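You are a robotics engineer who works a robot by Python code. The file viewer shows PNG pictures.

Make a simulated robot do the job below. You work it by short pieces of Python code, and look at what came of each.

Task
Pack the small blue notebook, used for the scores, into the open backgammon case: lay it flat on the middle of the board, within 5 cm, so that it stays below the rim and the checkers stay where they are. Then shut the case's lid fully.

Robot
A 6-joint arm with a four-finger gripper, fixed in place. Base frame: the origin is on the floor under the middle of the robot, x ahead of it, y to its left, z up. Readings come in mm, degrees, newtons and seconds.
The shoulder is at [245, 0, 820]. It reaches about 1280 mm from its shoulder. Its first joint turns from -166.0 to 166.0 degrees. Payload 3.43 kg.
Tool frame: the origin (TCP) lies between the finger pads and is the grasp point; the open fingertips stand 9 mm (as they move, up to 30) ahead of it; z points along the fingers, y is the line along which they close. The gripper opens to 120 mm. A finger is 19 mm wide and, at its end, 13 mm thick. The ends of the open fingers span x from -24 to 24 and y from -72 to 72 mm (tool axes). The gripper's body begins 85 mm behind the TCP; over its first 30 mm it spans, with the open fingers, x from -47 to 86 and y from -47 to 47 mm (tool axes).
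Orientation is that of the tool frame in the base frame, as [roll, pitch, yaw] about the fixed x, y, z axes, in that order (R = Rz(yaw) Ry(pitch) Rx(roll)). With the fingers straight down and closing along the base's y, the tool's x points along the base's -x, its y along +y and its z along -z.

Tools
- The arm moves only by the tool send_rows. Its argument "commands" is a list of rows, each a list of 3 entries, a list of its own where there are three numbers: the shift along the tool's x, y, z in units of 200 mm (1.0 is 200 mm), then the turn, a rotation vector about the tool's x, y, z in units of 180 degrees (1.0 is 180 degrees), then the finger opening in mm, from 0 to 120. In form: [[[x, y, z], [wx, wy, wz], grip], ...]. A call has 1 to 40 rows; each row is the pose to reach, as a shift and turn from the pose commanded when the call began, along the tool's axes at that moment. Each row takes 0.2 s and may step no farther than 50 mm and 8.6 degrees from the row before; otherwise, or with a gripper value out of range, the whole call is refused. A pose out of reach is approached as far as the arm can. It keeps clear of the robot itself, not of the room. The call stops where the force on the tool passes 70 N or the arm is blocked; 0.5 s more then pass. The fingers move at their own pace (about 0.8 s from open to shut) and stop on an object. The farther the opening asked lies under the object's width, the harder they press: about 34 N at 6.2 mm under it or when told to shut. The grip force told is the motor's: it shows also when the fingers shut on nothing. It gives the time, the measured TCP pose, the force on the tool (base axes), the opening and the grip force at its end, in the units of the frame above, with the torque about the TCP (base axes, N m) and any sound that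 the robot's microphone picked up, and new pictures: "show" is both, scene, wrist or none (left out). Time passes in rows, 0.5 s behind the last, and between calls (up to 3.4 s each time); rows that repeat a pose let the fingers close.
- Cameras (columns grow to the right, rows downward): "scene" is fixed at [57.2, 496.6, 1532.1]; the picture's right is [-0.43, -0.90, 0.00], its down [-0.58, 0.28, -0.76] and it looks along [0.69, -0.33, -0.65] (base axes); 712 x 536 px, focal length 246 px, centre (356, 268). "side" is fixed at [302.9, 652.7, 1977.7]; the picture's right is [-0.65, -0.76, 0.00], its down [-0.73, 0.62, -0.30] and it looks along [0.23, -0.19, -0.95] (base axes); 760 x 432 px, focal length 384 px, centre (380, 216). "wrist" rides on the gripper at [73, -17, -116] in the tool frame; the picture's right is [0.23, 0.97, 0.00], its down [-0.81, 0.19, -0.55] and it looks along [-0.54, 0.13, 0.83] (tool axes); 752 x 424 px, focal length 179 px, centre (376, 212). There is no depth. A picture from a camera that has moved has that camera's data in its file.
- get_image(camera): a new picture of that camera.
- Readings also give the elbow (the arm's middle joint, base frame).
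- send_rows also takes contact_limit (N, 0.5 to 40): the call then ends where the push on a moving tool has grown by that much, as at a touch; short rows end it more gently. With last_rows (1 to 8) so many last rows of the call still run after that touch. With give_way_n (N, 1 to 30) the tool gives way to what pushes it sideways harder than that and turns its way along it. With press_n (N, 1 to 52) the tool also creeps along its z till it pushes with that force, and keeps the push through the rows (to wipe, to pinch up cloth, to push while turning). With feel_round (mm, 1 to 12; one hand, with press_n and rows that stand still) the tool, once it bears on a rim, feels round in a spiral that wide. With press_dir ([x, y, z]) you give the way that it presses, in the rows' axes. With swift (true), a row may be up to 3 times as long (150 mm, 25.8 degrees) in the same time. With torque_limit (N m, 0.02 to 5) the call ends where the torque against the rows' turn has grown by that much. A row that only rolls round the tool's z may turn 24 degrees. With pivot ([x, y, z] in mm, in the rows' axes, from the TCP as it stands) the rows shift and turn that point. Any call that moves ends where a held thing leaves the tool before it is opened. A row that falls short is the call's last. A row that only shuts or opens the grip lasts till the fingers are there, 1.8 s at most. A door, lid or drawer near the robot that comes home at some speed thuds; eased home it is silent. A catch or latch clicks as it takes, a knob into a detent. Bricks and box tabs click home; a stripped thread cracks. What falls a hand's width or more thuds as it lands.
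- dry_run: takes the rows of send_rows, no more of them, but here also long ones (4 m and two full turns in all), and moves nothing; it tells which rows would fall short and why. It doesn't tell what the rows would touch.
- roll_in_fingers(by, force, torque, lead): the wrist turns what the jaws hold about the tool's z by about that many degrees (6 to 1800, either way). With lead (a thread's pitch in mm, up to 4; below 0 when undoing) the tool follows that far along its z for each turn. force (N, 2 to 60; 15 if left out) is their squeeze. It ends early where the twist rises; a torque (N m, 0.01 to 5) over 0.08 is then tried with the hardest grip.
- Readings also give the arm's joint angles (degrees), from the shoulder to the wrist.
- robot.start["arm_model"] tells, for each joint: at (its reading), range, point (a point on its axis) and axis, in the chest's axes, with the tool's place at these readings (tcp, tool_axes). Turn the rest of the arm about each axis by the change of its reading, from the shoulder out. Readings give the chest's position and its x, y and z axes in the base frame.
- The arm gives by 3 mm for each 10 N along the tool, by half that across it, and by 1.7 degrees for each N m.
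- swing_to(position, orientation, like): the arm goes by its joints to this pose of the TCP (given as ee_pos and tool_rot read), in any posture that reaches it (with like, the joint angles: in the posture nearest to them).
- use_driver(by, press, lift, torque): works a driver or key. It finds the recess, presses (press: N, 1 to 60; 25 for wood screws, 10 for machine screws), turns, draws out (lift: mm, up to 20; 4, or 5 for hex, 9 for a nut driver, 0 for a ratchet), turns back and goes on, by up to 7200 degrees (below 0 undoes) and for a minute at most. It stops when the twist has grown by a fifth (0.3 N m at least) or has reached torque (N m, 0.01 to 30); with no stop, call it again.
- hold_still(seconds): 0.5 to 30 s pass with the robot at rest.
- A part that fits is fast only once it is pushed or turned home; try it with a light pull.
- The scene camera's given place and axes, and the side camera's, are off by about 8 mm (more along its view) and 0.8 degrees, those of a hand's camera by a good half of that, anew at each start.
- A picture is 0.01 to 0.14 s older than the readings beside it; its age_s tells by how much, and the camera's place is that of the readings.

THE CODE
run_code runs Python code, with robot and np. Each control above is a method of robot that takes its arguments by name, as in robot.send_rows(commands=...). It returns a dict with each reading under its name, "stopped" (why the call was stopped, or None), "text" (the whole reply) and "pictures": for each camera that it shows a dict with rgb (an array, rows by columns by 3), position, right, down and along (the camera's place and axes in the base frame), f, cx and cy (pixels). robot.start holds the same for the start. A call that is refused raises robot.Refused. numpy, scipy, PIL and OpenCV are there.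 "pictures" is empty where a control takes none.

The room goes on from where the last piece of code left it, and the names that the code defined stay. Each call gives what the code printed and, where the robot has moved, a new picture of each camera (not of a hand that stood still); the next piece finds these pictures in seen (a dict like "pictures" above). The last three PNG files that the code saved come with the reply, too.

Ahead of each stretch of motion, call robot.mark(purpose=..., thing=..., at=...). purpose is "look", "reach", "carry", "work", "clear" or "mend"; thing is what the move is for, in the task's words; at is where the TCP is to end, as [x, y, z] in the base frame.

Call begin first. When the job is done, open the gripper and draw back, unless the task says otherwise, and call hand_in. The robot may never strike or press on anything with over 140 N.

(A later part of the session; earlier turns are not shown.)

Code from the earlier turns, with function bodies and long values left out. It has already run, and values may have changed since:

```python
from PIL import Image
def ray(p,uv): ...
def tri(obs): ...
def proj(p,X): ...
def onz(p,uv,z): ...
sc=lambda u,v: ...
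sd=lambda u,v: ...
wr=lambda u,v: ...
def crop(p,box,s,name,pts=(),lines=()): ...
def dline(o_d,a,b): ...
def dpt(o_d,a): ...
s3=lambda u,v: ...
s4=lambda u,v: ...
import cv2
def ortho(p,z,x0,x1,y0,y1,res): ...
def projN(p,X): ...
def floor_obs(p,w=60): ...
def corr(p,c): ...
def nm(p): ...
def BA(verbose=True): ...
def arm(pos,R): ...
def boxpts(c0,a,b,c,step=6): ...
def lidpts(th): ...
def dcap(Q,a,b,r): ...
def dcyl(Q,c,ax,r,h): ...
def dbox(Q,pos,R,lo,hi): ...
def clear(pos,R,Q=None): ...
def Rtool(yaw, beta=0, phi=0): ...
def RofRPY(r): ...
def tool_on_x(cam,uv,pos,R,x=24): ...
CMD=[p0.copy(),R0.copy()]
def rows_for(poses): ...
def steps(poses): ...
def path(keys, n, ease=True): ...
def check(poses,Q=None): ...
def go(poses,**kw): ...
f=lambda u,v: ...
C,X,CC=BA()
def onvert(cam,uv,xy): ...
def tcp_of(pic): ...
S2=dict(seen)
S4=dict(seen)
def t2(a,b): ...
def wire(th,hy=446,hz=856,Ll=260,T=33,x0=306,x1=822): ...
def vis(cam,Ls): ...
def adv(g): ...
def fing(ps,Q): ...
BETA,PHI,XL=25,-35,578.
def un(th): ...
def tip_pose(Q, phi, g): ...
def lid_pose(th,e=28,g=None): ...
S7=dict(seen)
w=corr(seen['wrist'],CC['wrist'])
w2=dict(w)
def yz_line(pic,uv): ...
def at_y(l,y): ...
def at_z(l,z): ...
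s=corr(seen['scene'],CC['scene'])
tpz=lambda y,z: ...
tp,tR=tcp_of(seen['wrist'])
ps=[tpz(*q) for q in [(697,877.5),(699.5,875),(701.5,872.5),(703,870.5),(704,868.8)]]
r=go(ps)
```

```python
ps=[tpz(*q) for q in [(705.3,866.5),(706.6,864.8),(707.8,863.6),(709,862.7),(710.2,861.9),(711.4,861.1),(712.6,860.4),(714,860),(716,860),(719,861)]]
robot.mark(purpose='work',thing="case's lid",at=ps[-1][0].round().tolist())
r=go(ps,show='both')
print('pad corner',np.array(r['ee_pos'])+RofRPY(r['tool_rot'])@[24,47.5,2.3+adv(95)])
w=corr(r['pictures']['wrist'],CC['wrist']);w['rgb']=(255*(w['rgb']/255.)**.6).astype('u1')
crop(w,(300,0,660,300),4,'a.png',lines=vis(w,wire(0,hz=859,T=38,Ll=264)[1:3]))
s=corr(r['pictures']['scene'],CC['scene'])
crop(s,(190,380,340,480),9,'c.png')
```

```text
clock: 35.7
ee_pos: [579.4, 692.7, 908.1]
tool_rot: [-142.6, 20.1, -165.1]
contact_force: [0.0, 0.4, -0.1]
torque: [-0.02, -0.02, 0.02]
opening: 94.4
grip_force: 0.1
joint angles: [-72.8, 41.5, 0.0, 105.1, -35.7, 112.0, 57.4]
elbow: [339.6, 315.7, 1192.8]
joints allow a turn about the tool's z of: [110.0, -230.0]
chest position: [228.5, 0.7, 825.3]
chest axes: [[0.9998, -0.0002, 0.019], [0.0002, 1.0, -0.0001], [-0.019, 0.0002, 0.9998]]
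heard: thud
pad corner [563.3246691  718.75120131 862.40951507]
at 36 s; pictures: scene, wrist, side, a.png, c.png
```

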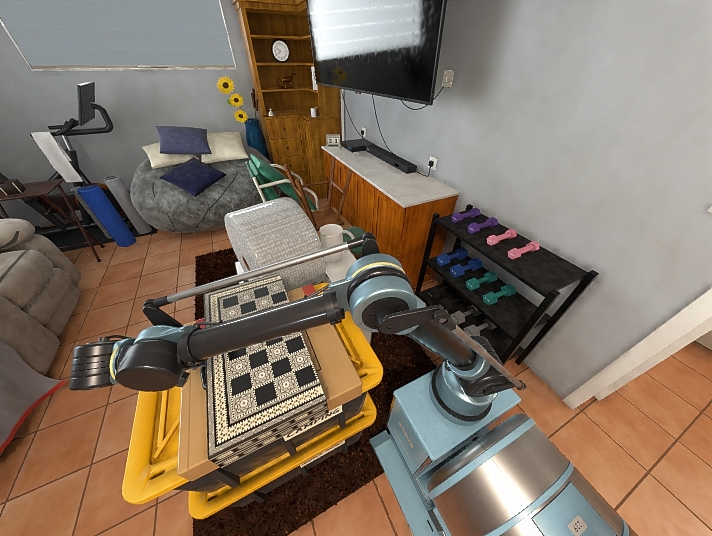

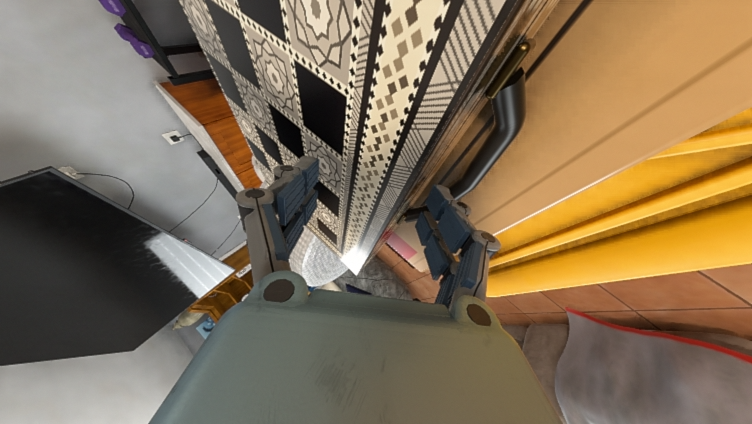

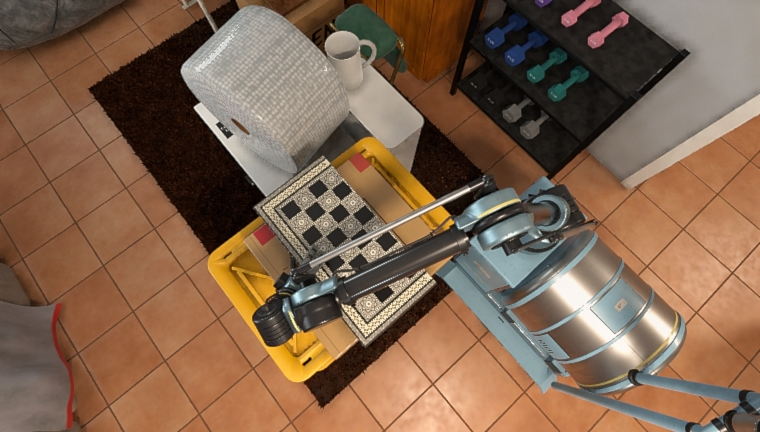

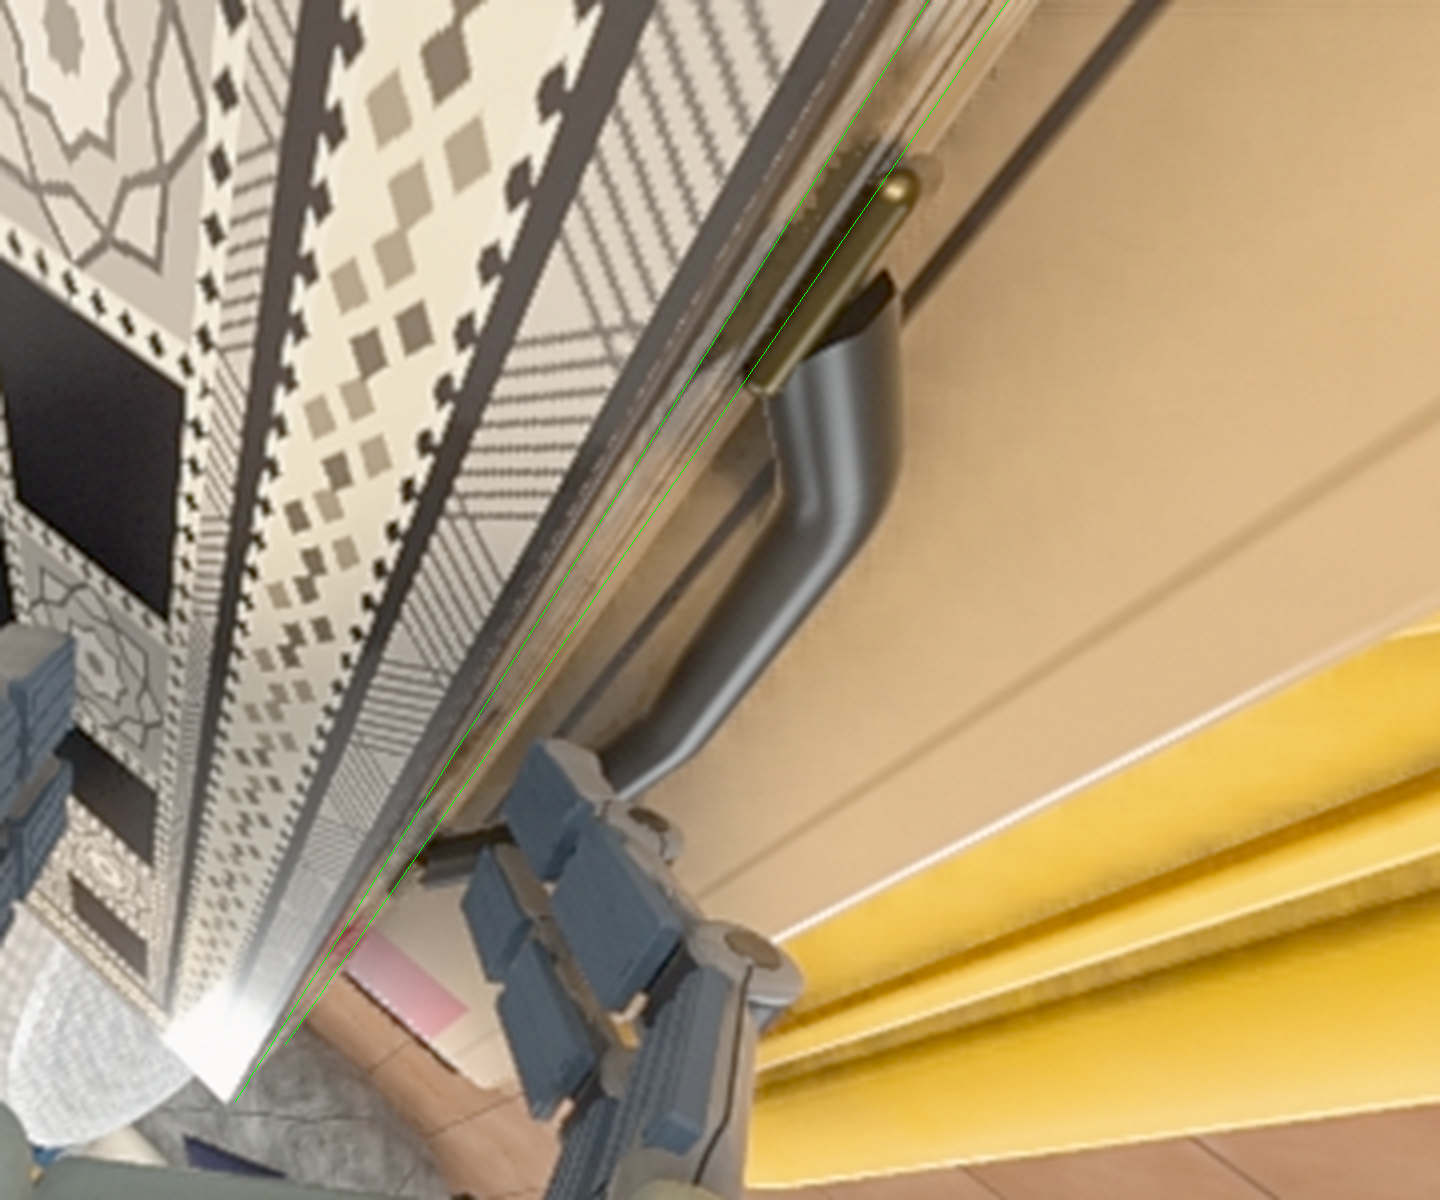

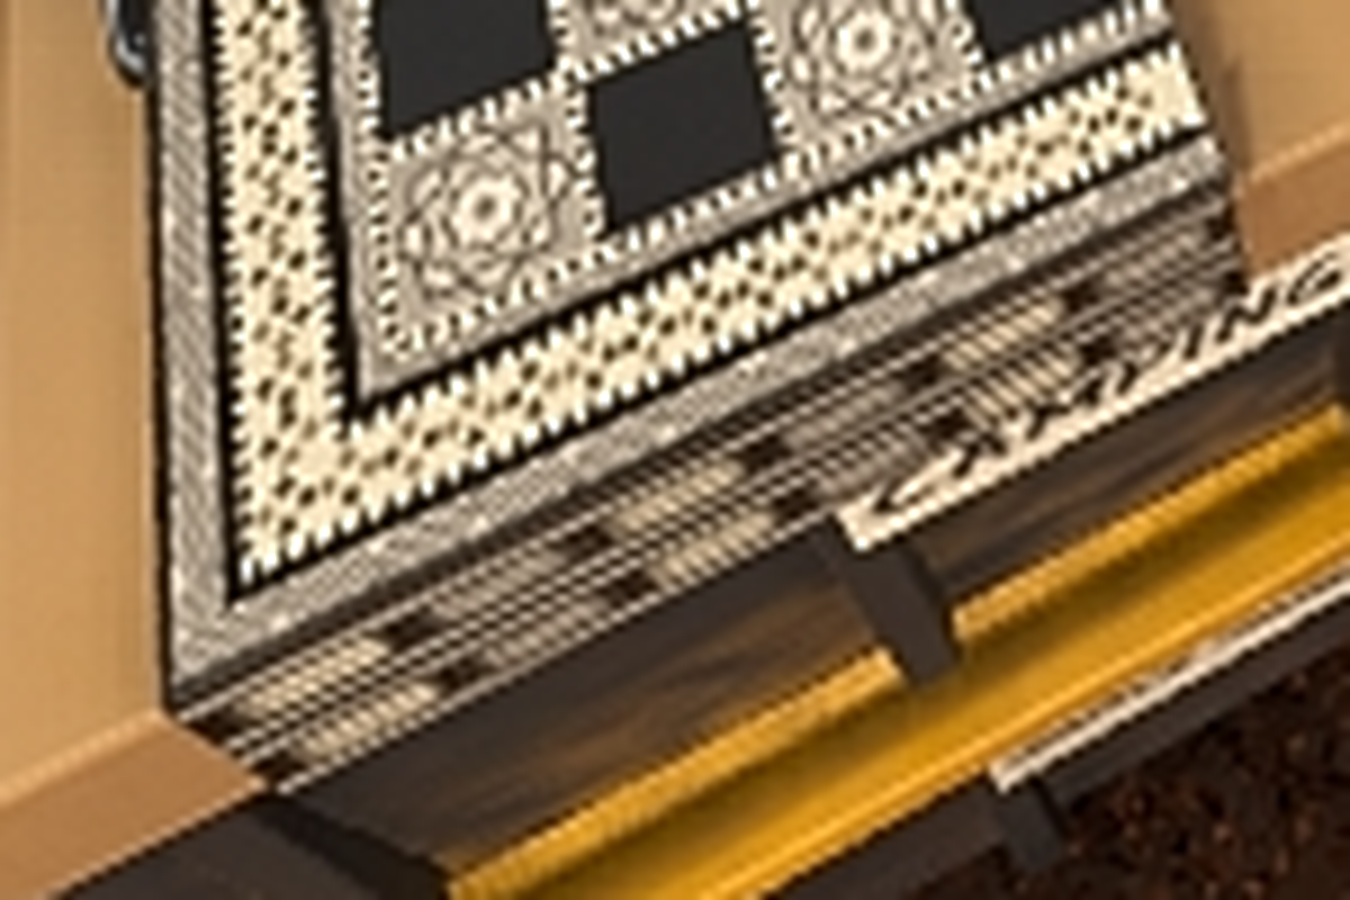

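```python
K=[[*CMD[0],0,25,-35,95],[570,735,960,0,24,-32,108],[550,770,1050,0,20,-22,120]]
ps=path(K,9);Q0=lidpts(0);check(ps,Q0);print(fing(ps,Q0))
robot.mark(purpose='clear',thing="case's lid",at=[550,770,1050])
r=go(ps,show='both')
w=corr(r['pictures']['wrist'],CC['wrist'])
crop(w,(150,0,520,290),4,'a.png')
s=corr(r['pictures']['scene'],CC['scene'])
crop(s,(180,260,380,490),5,'b.png',lines=vis(s,wire(0,hz=859,T=38,Ll=264)))
```

```text
{'up': 231, 'el': 232, 'fo': 164, 'wr': 147, 'hand': 56} [22.6  2.4]
[20, 35, 51, 69, 91, 113, 134, 152, 164]
clock: 38.0
ee_pos: [549.4, 770.0, 1051.0]
tool_rot: [-157.0, 18.5, -172.2]
contact_force: [0.2, -0.2, 0.8]
torque: [-0.03, -0.01, 0.0]
opening: 119.2
grip_force: 0.2
joint angles: [-74.0, 45.4, 0.0, 79.1, -25.0, 104.2, 66.7]
elbow: [341.0, 339.4, 1171.5]
joints allow a turn about the tool's z of: [100.0, -240.0]
chest position: [228.5, 0.8, 825.3]
chest axes: [[0.9998, -0.0002, 0.019], [0.0002, 1.0, -0.0002], [-0.019, 0.0002, 0.9998]]
at 38 s; pictures: scene, wrist, side, a.png, b.png
```

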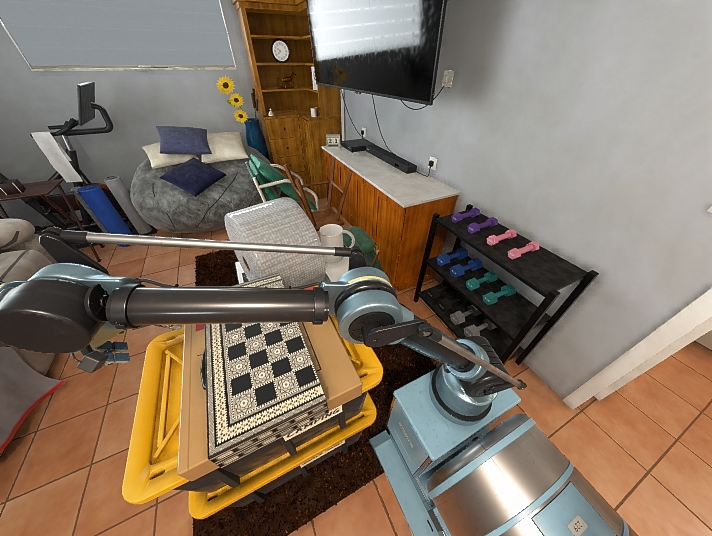

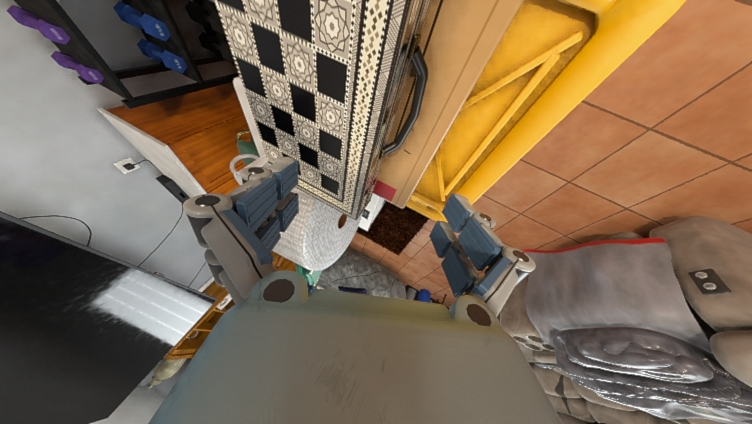

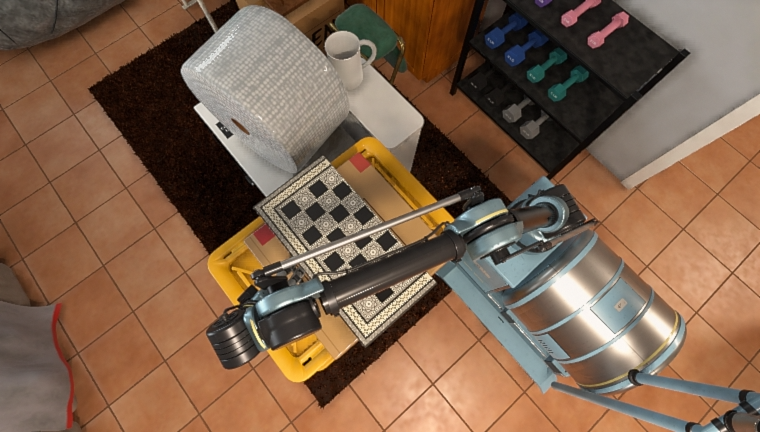

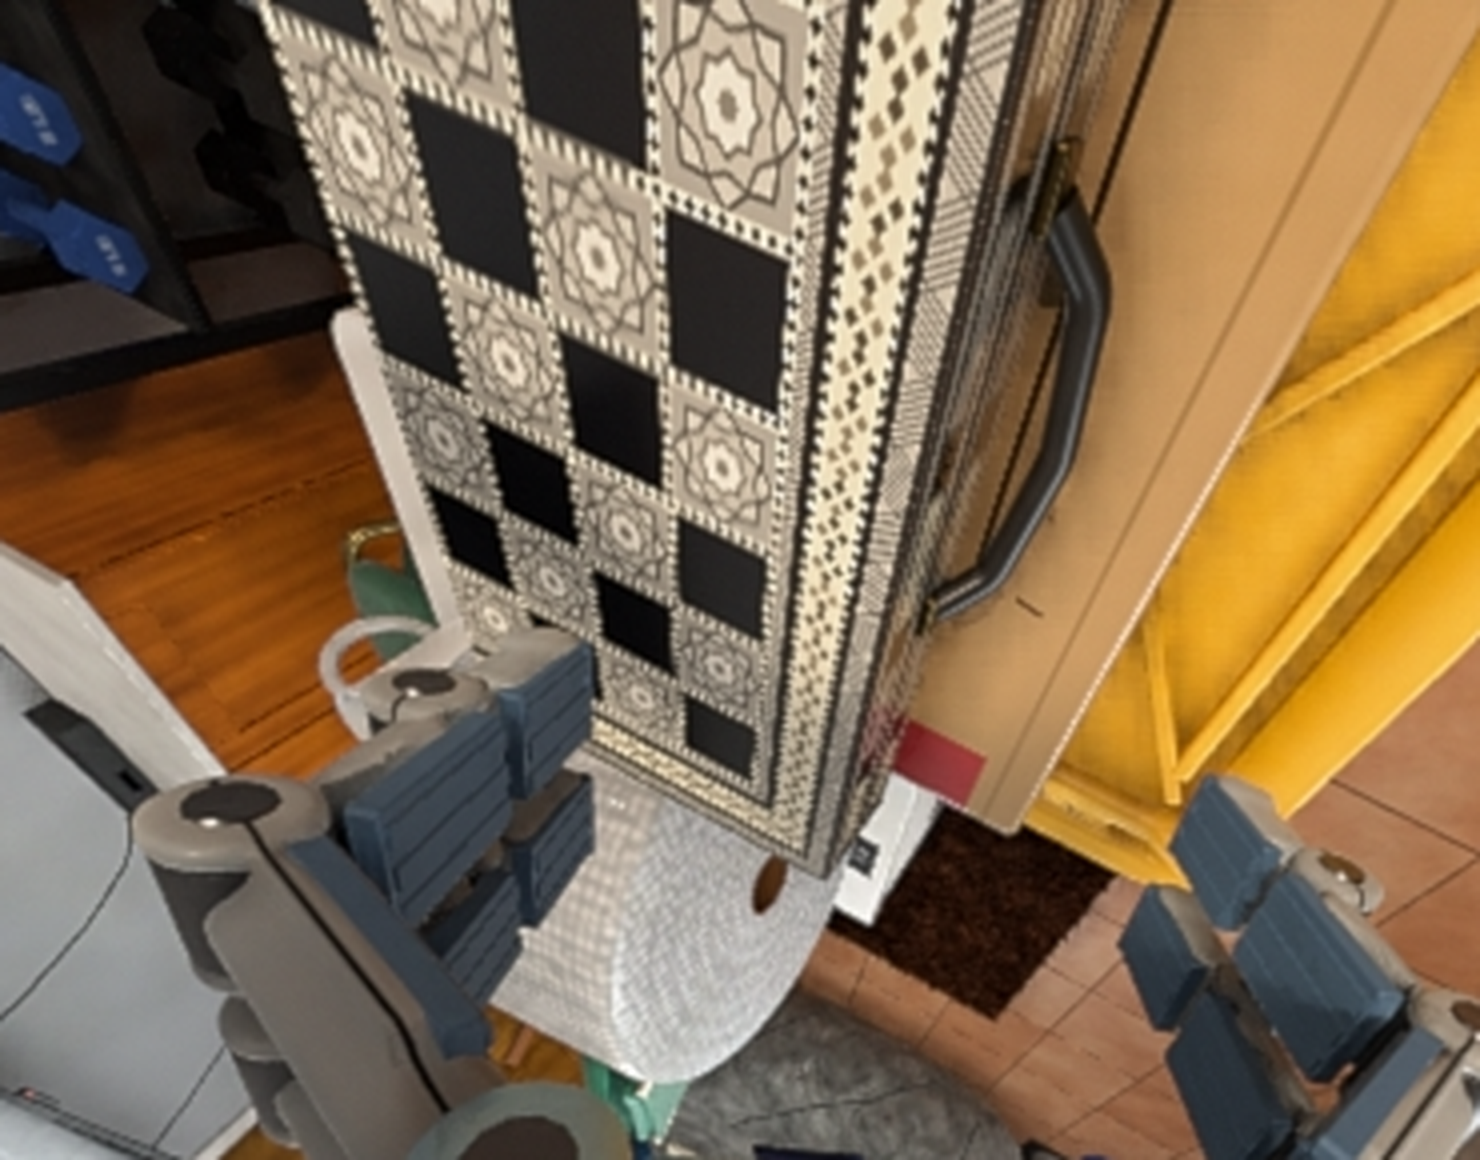

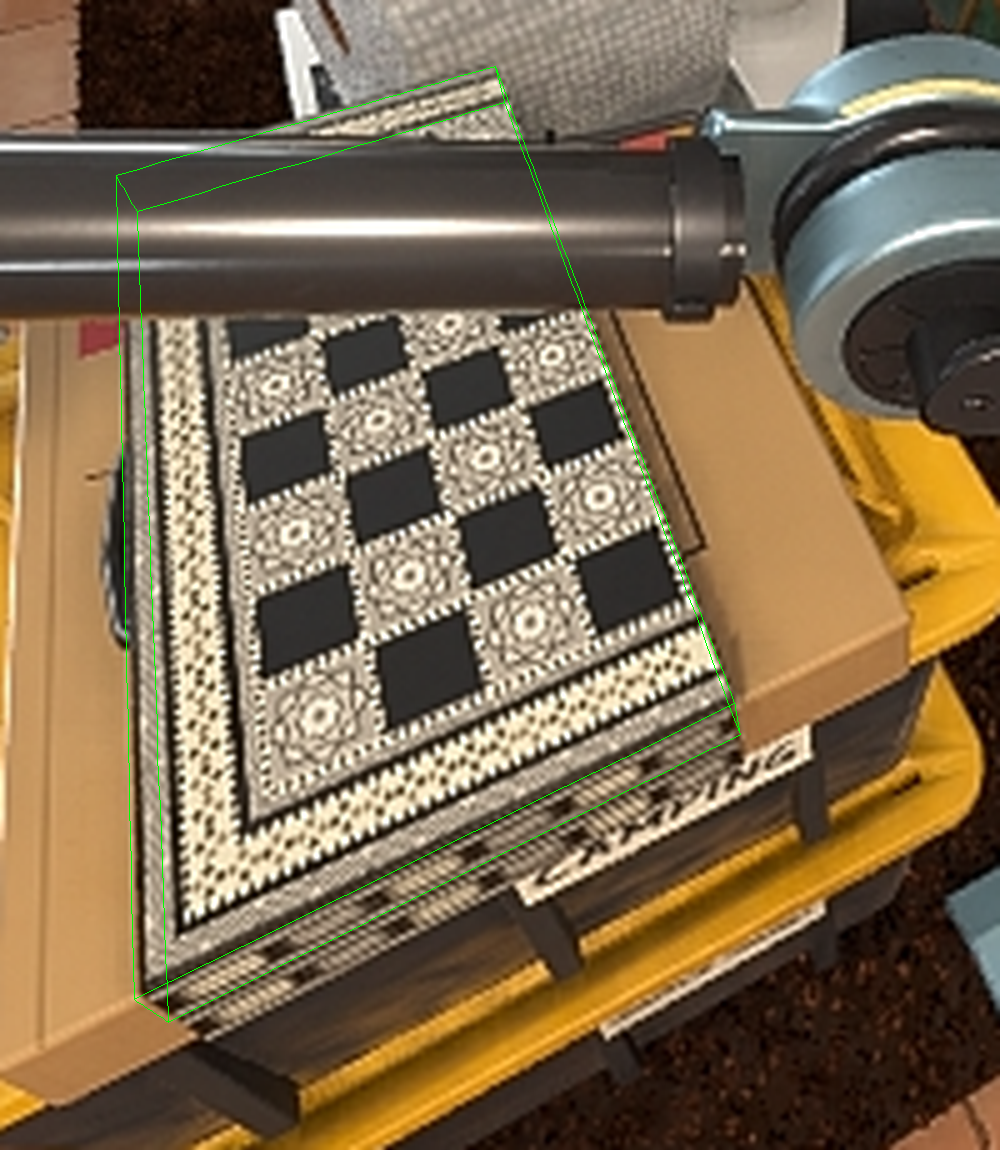

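```python
def face(p):
    Z,Y=np.meshgrid(np.arange(950,800,-.25),np.arange(730,430,-.25),indexing='ij')
    uv,_=projN(p,np.stack([np.full_like(Y,306.),Y,Z],-1))
    return cv2.remap(p['rgb'],(uv[...,0]-.5).astype('f4'),(uv[...,1]-.5).astype('f4'),cv2.INTER_CUBIC)
Image.fromarray(np.vstack([face(corr(seen['scene'],CC['scene'])),face(C['scene'])])).save('a.png')
```

```text
at 38 s; pictures: a.png
```

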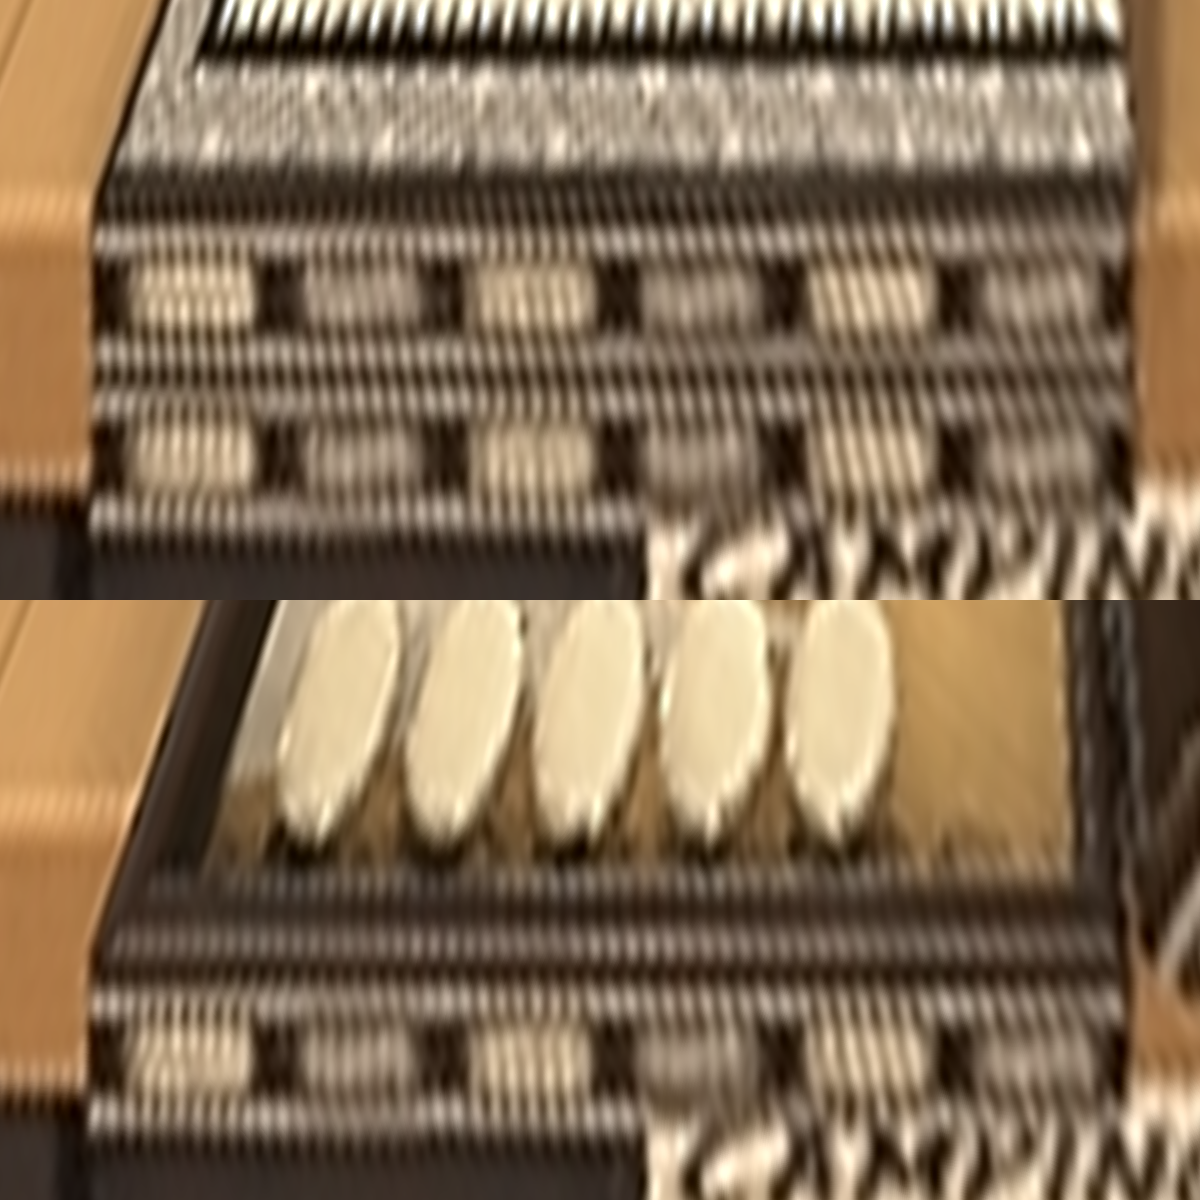

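Request:
hand_in()

```text
Handed in.
```

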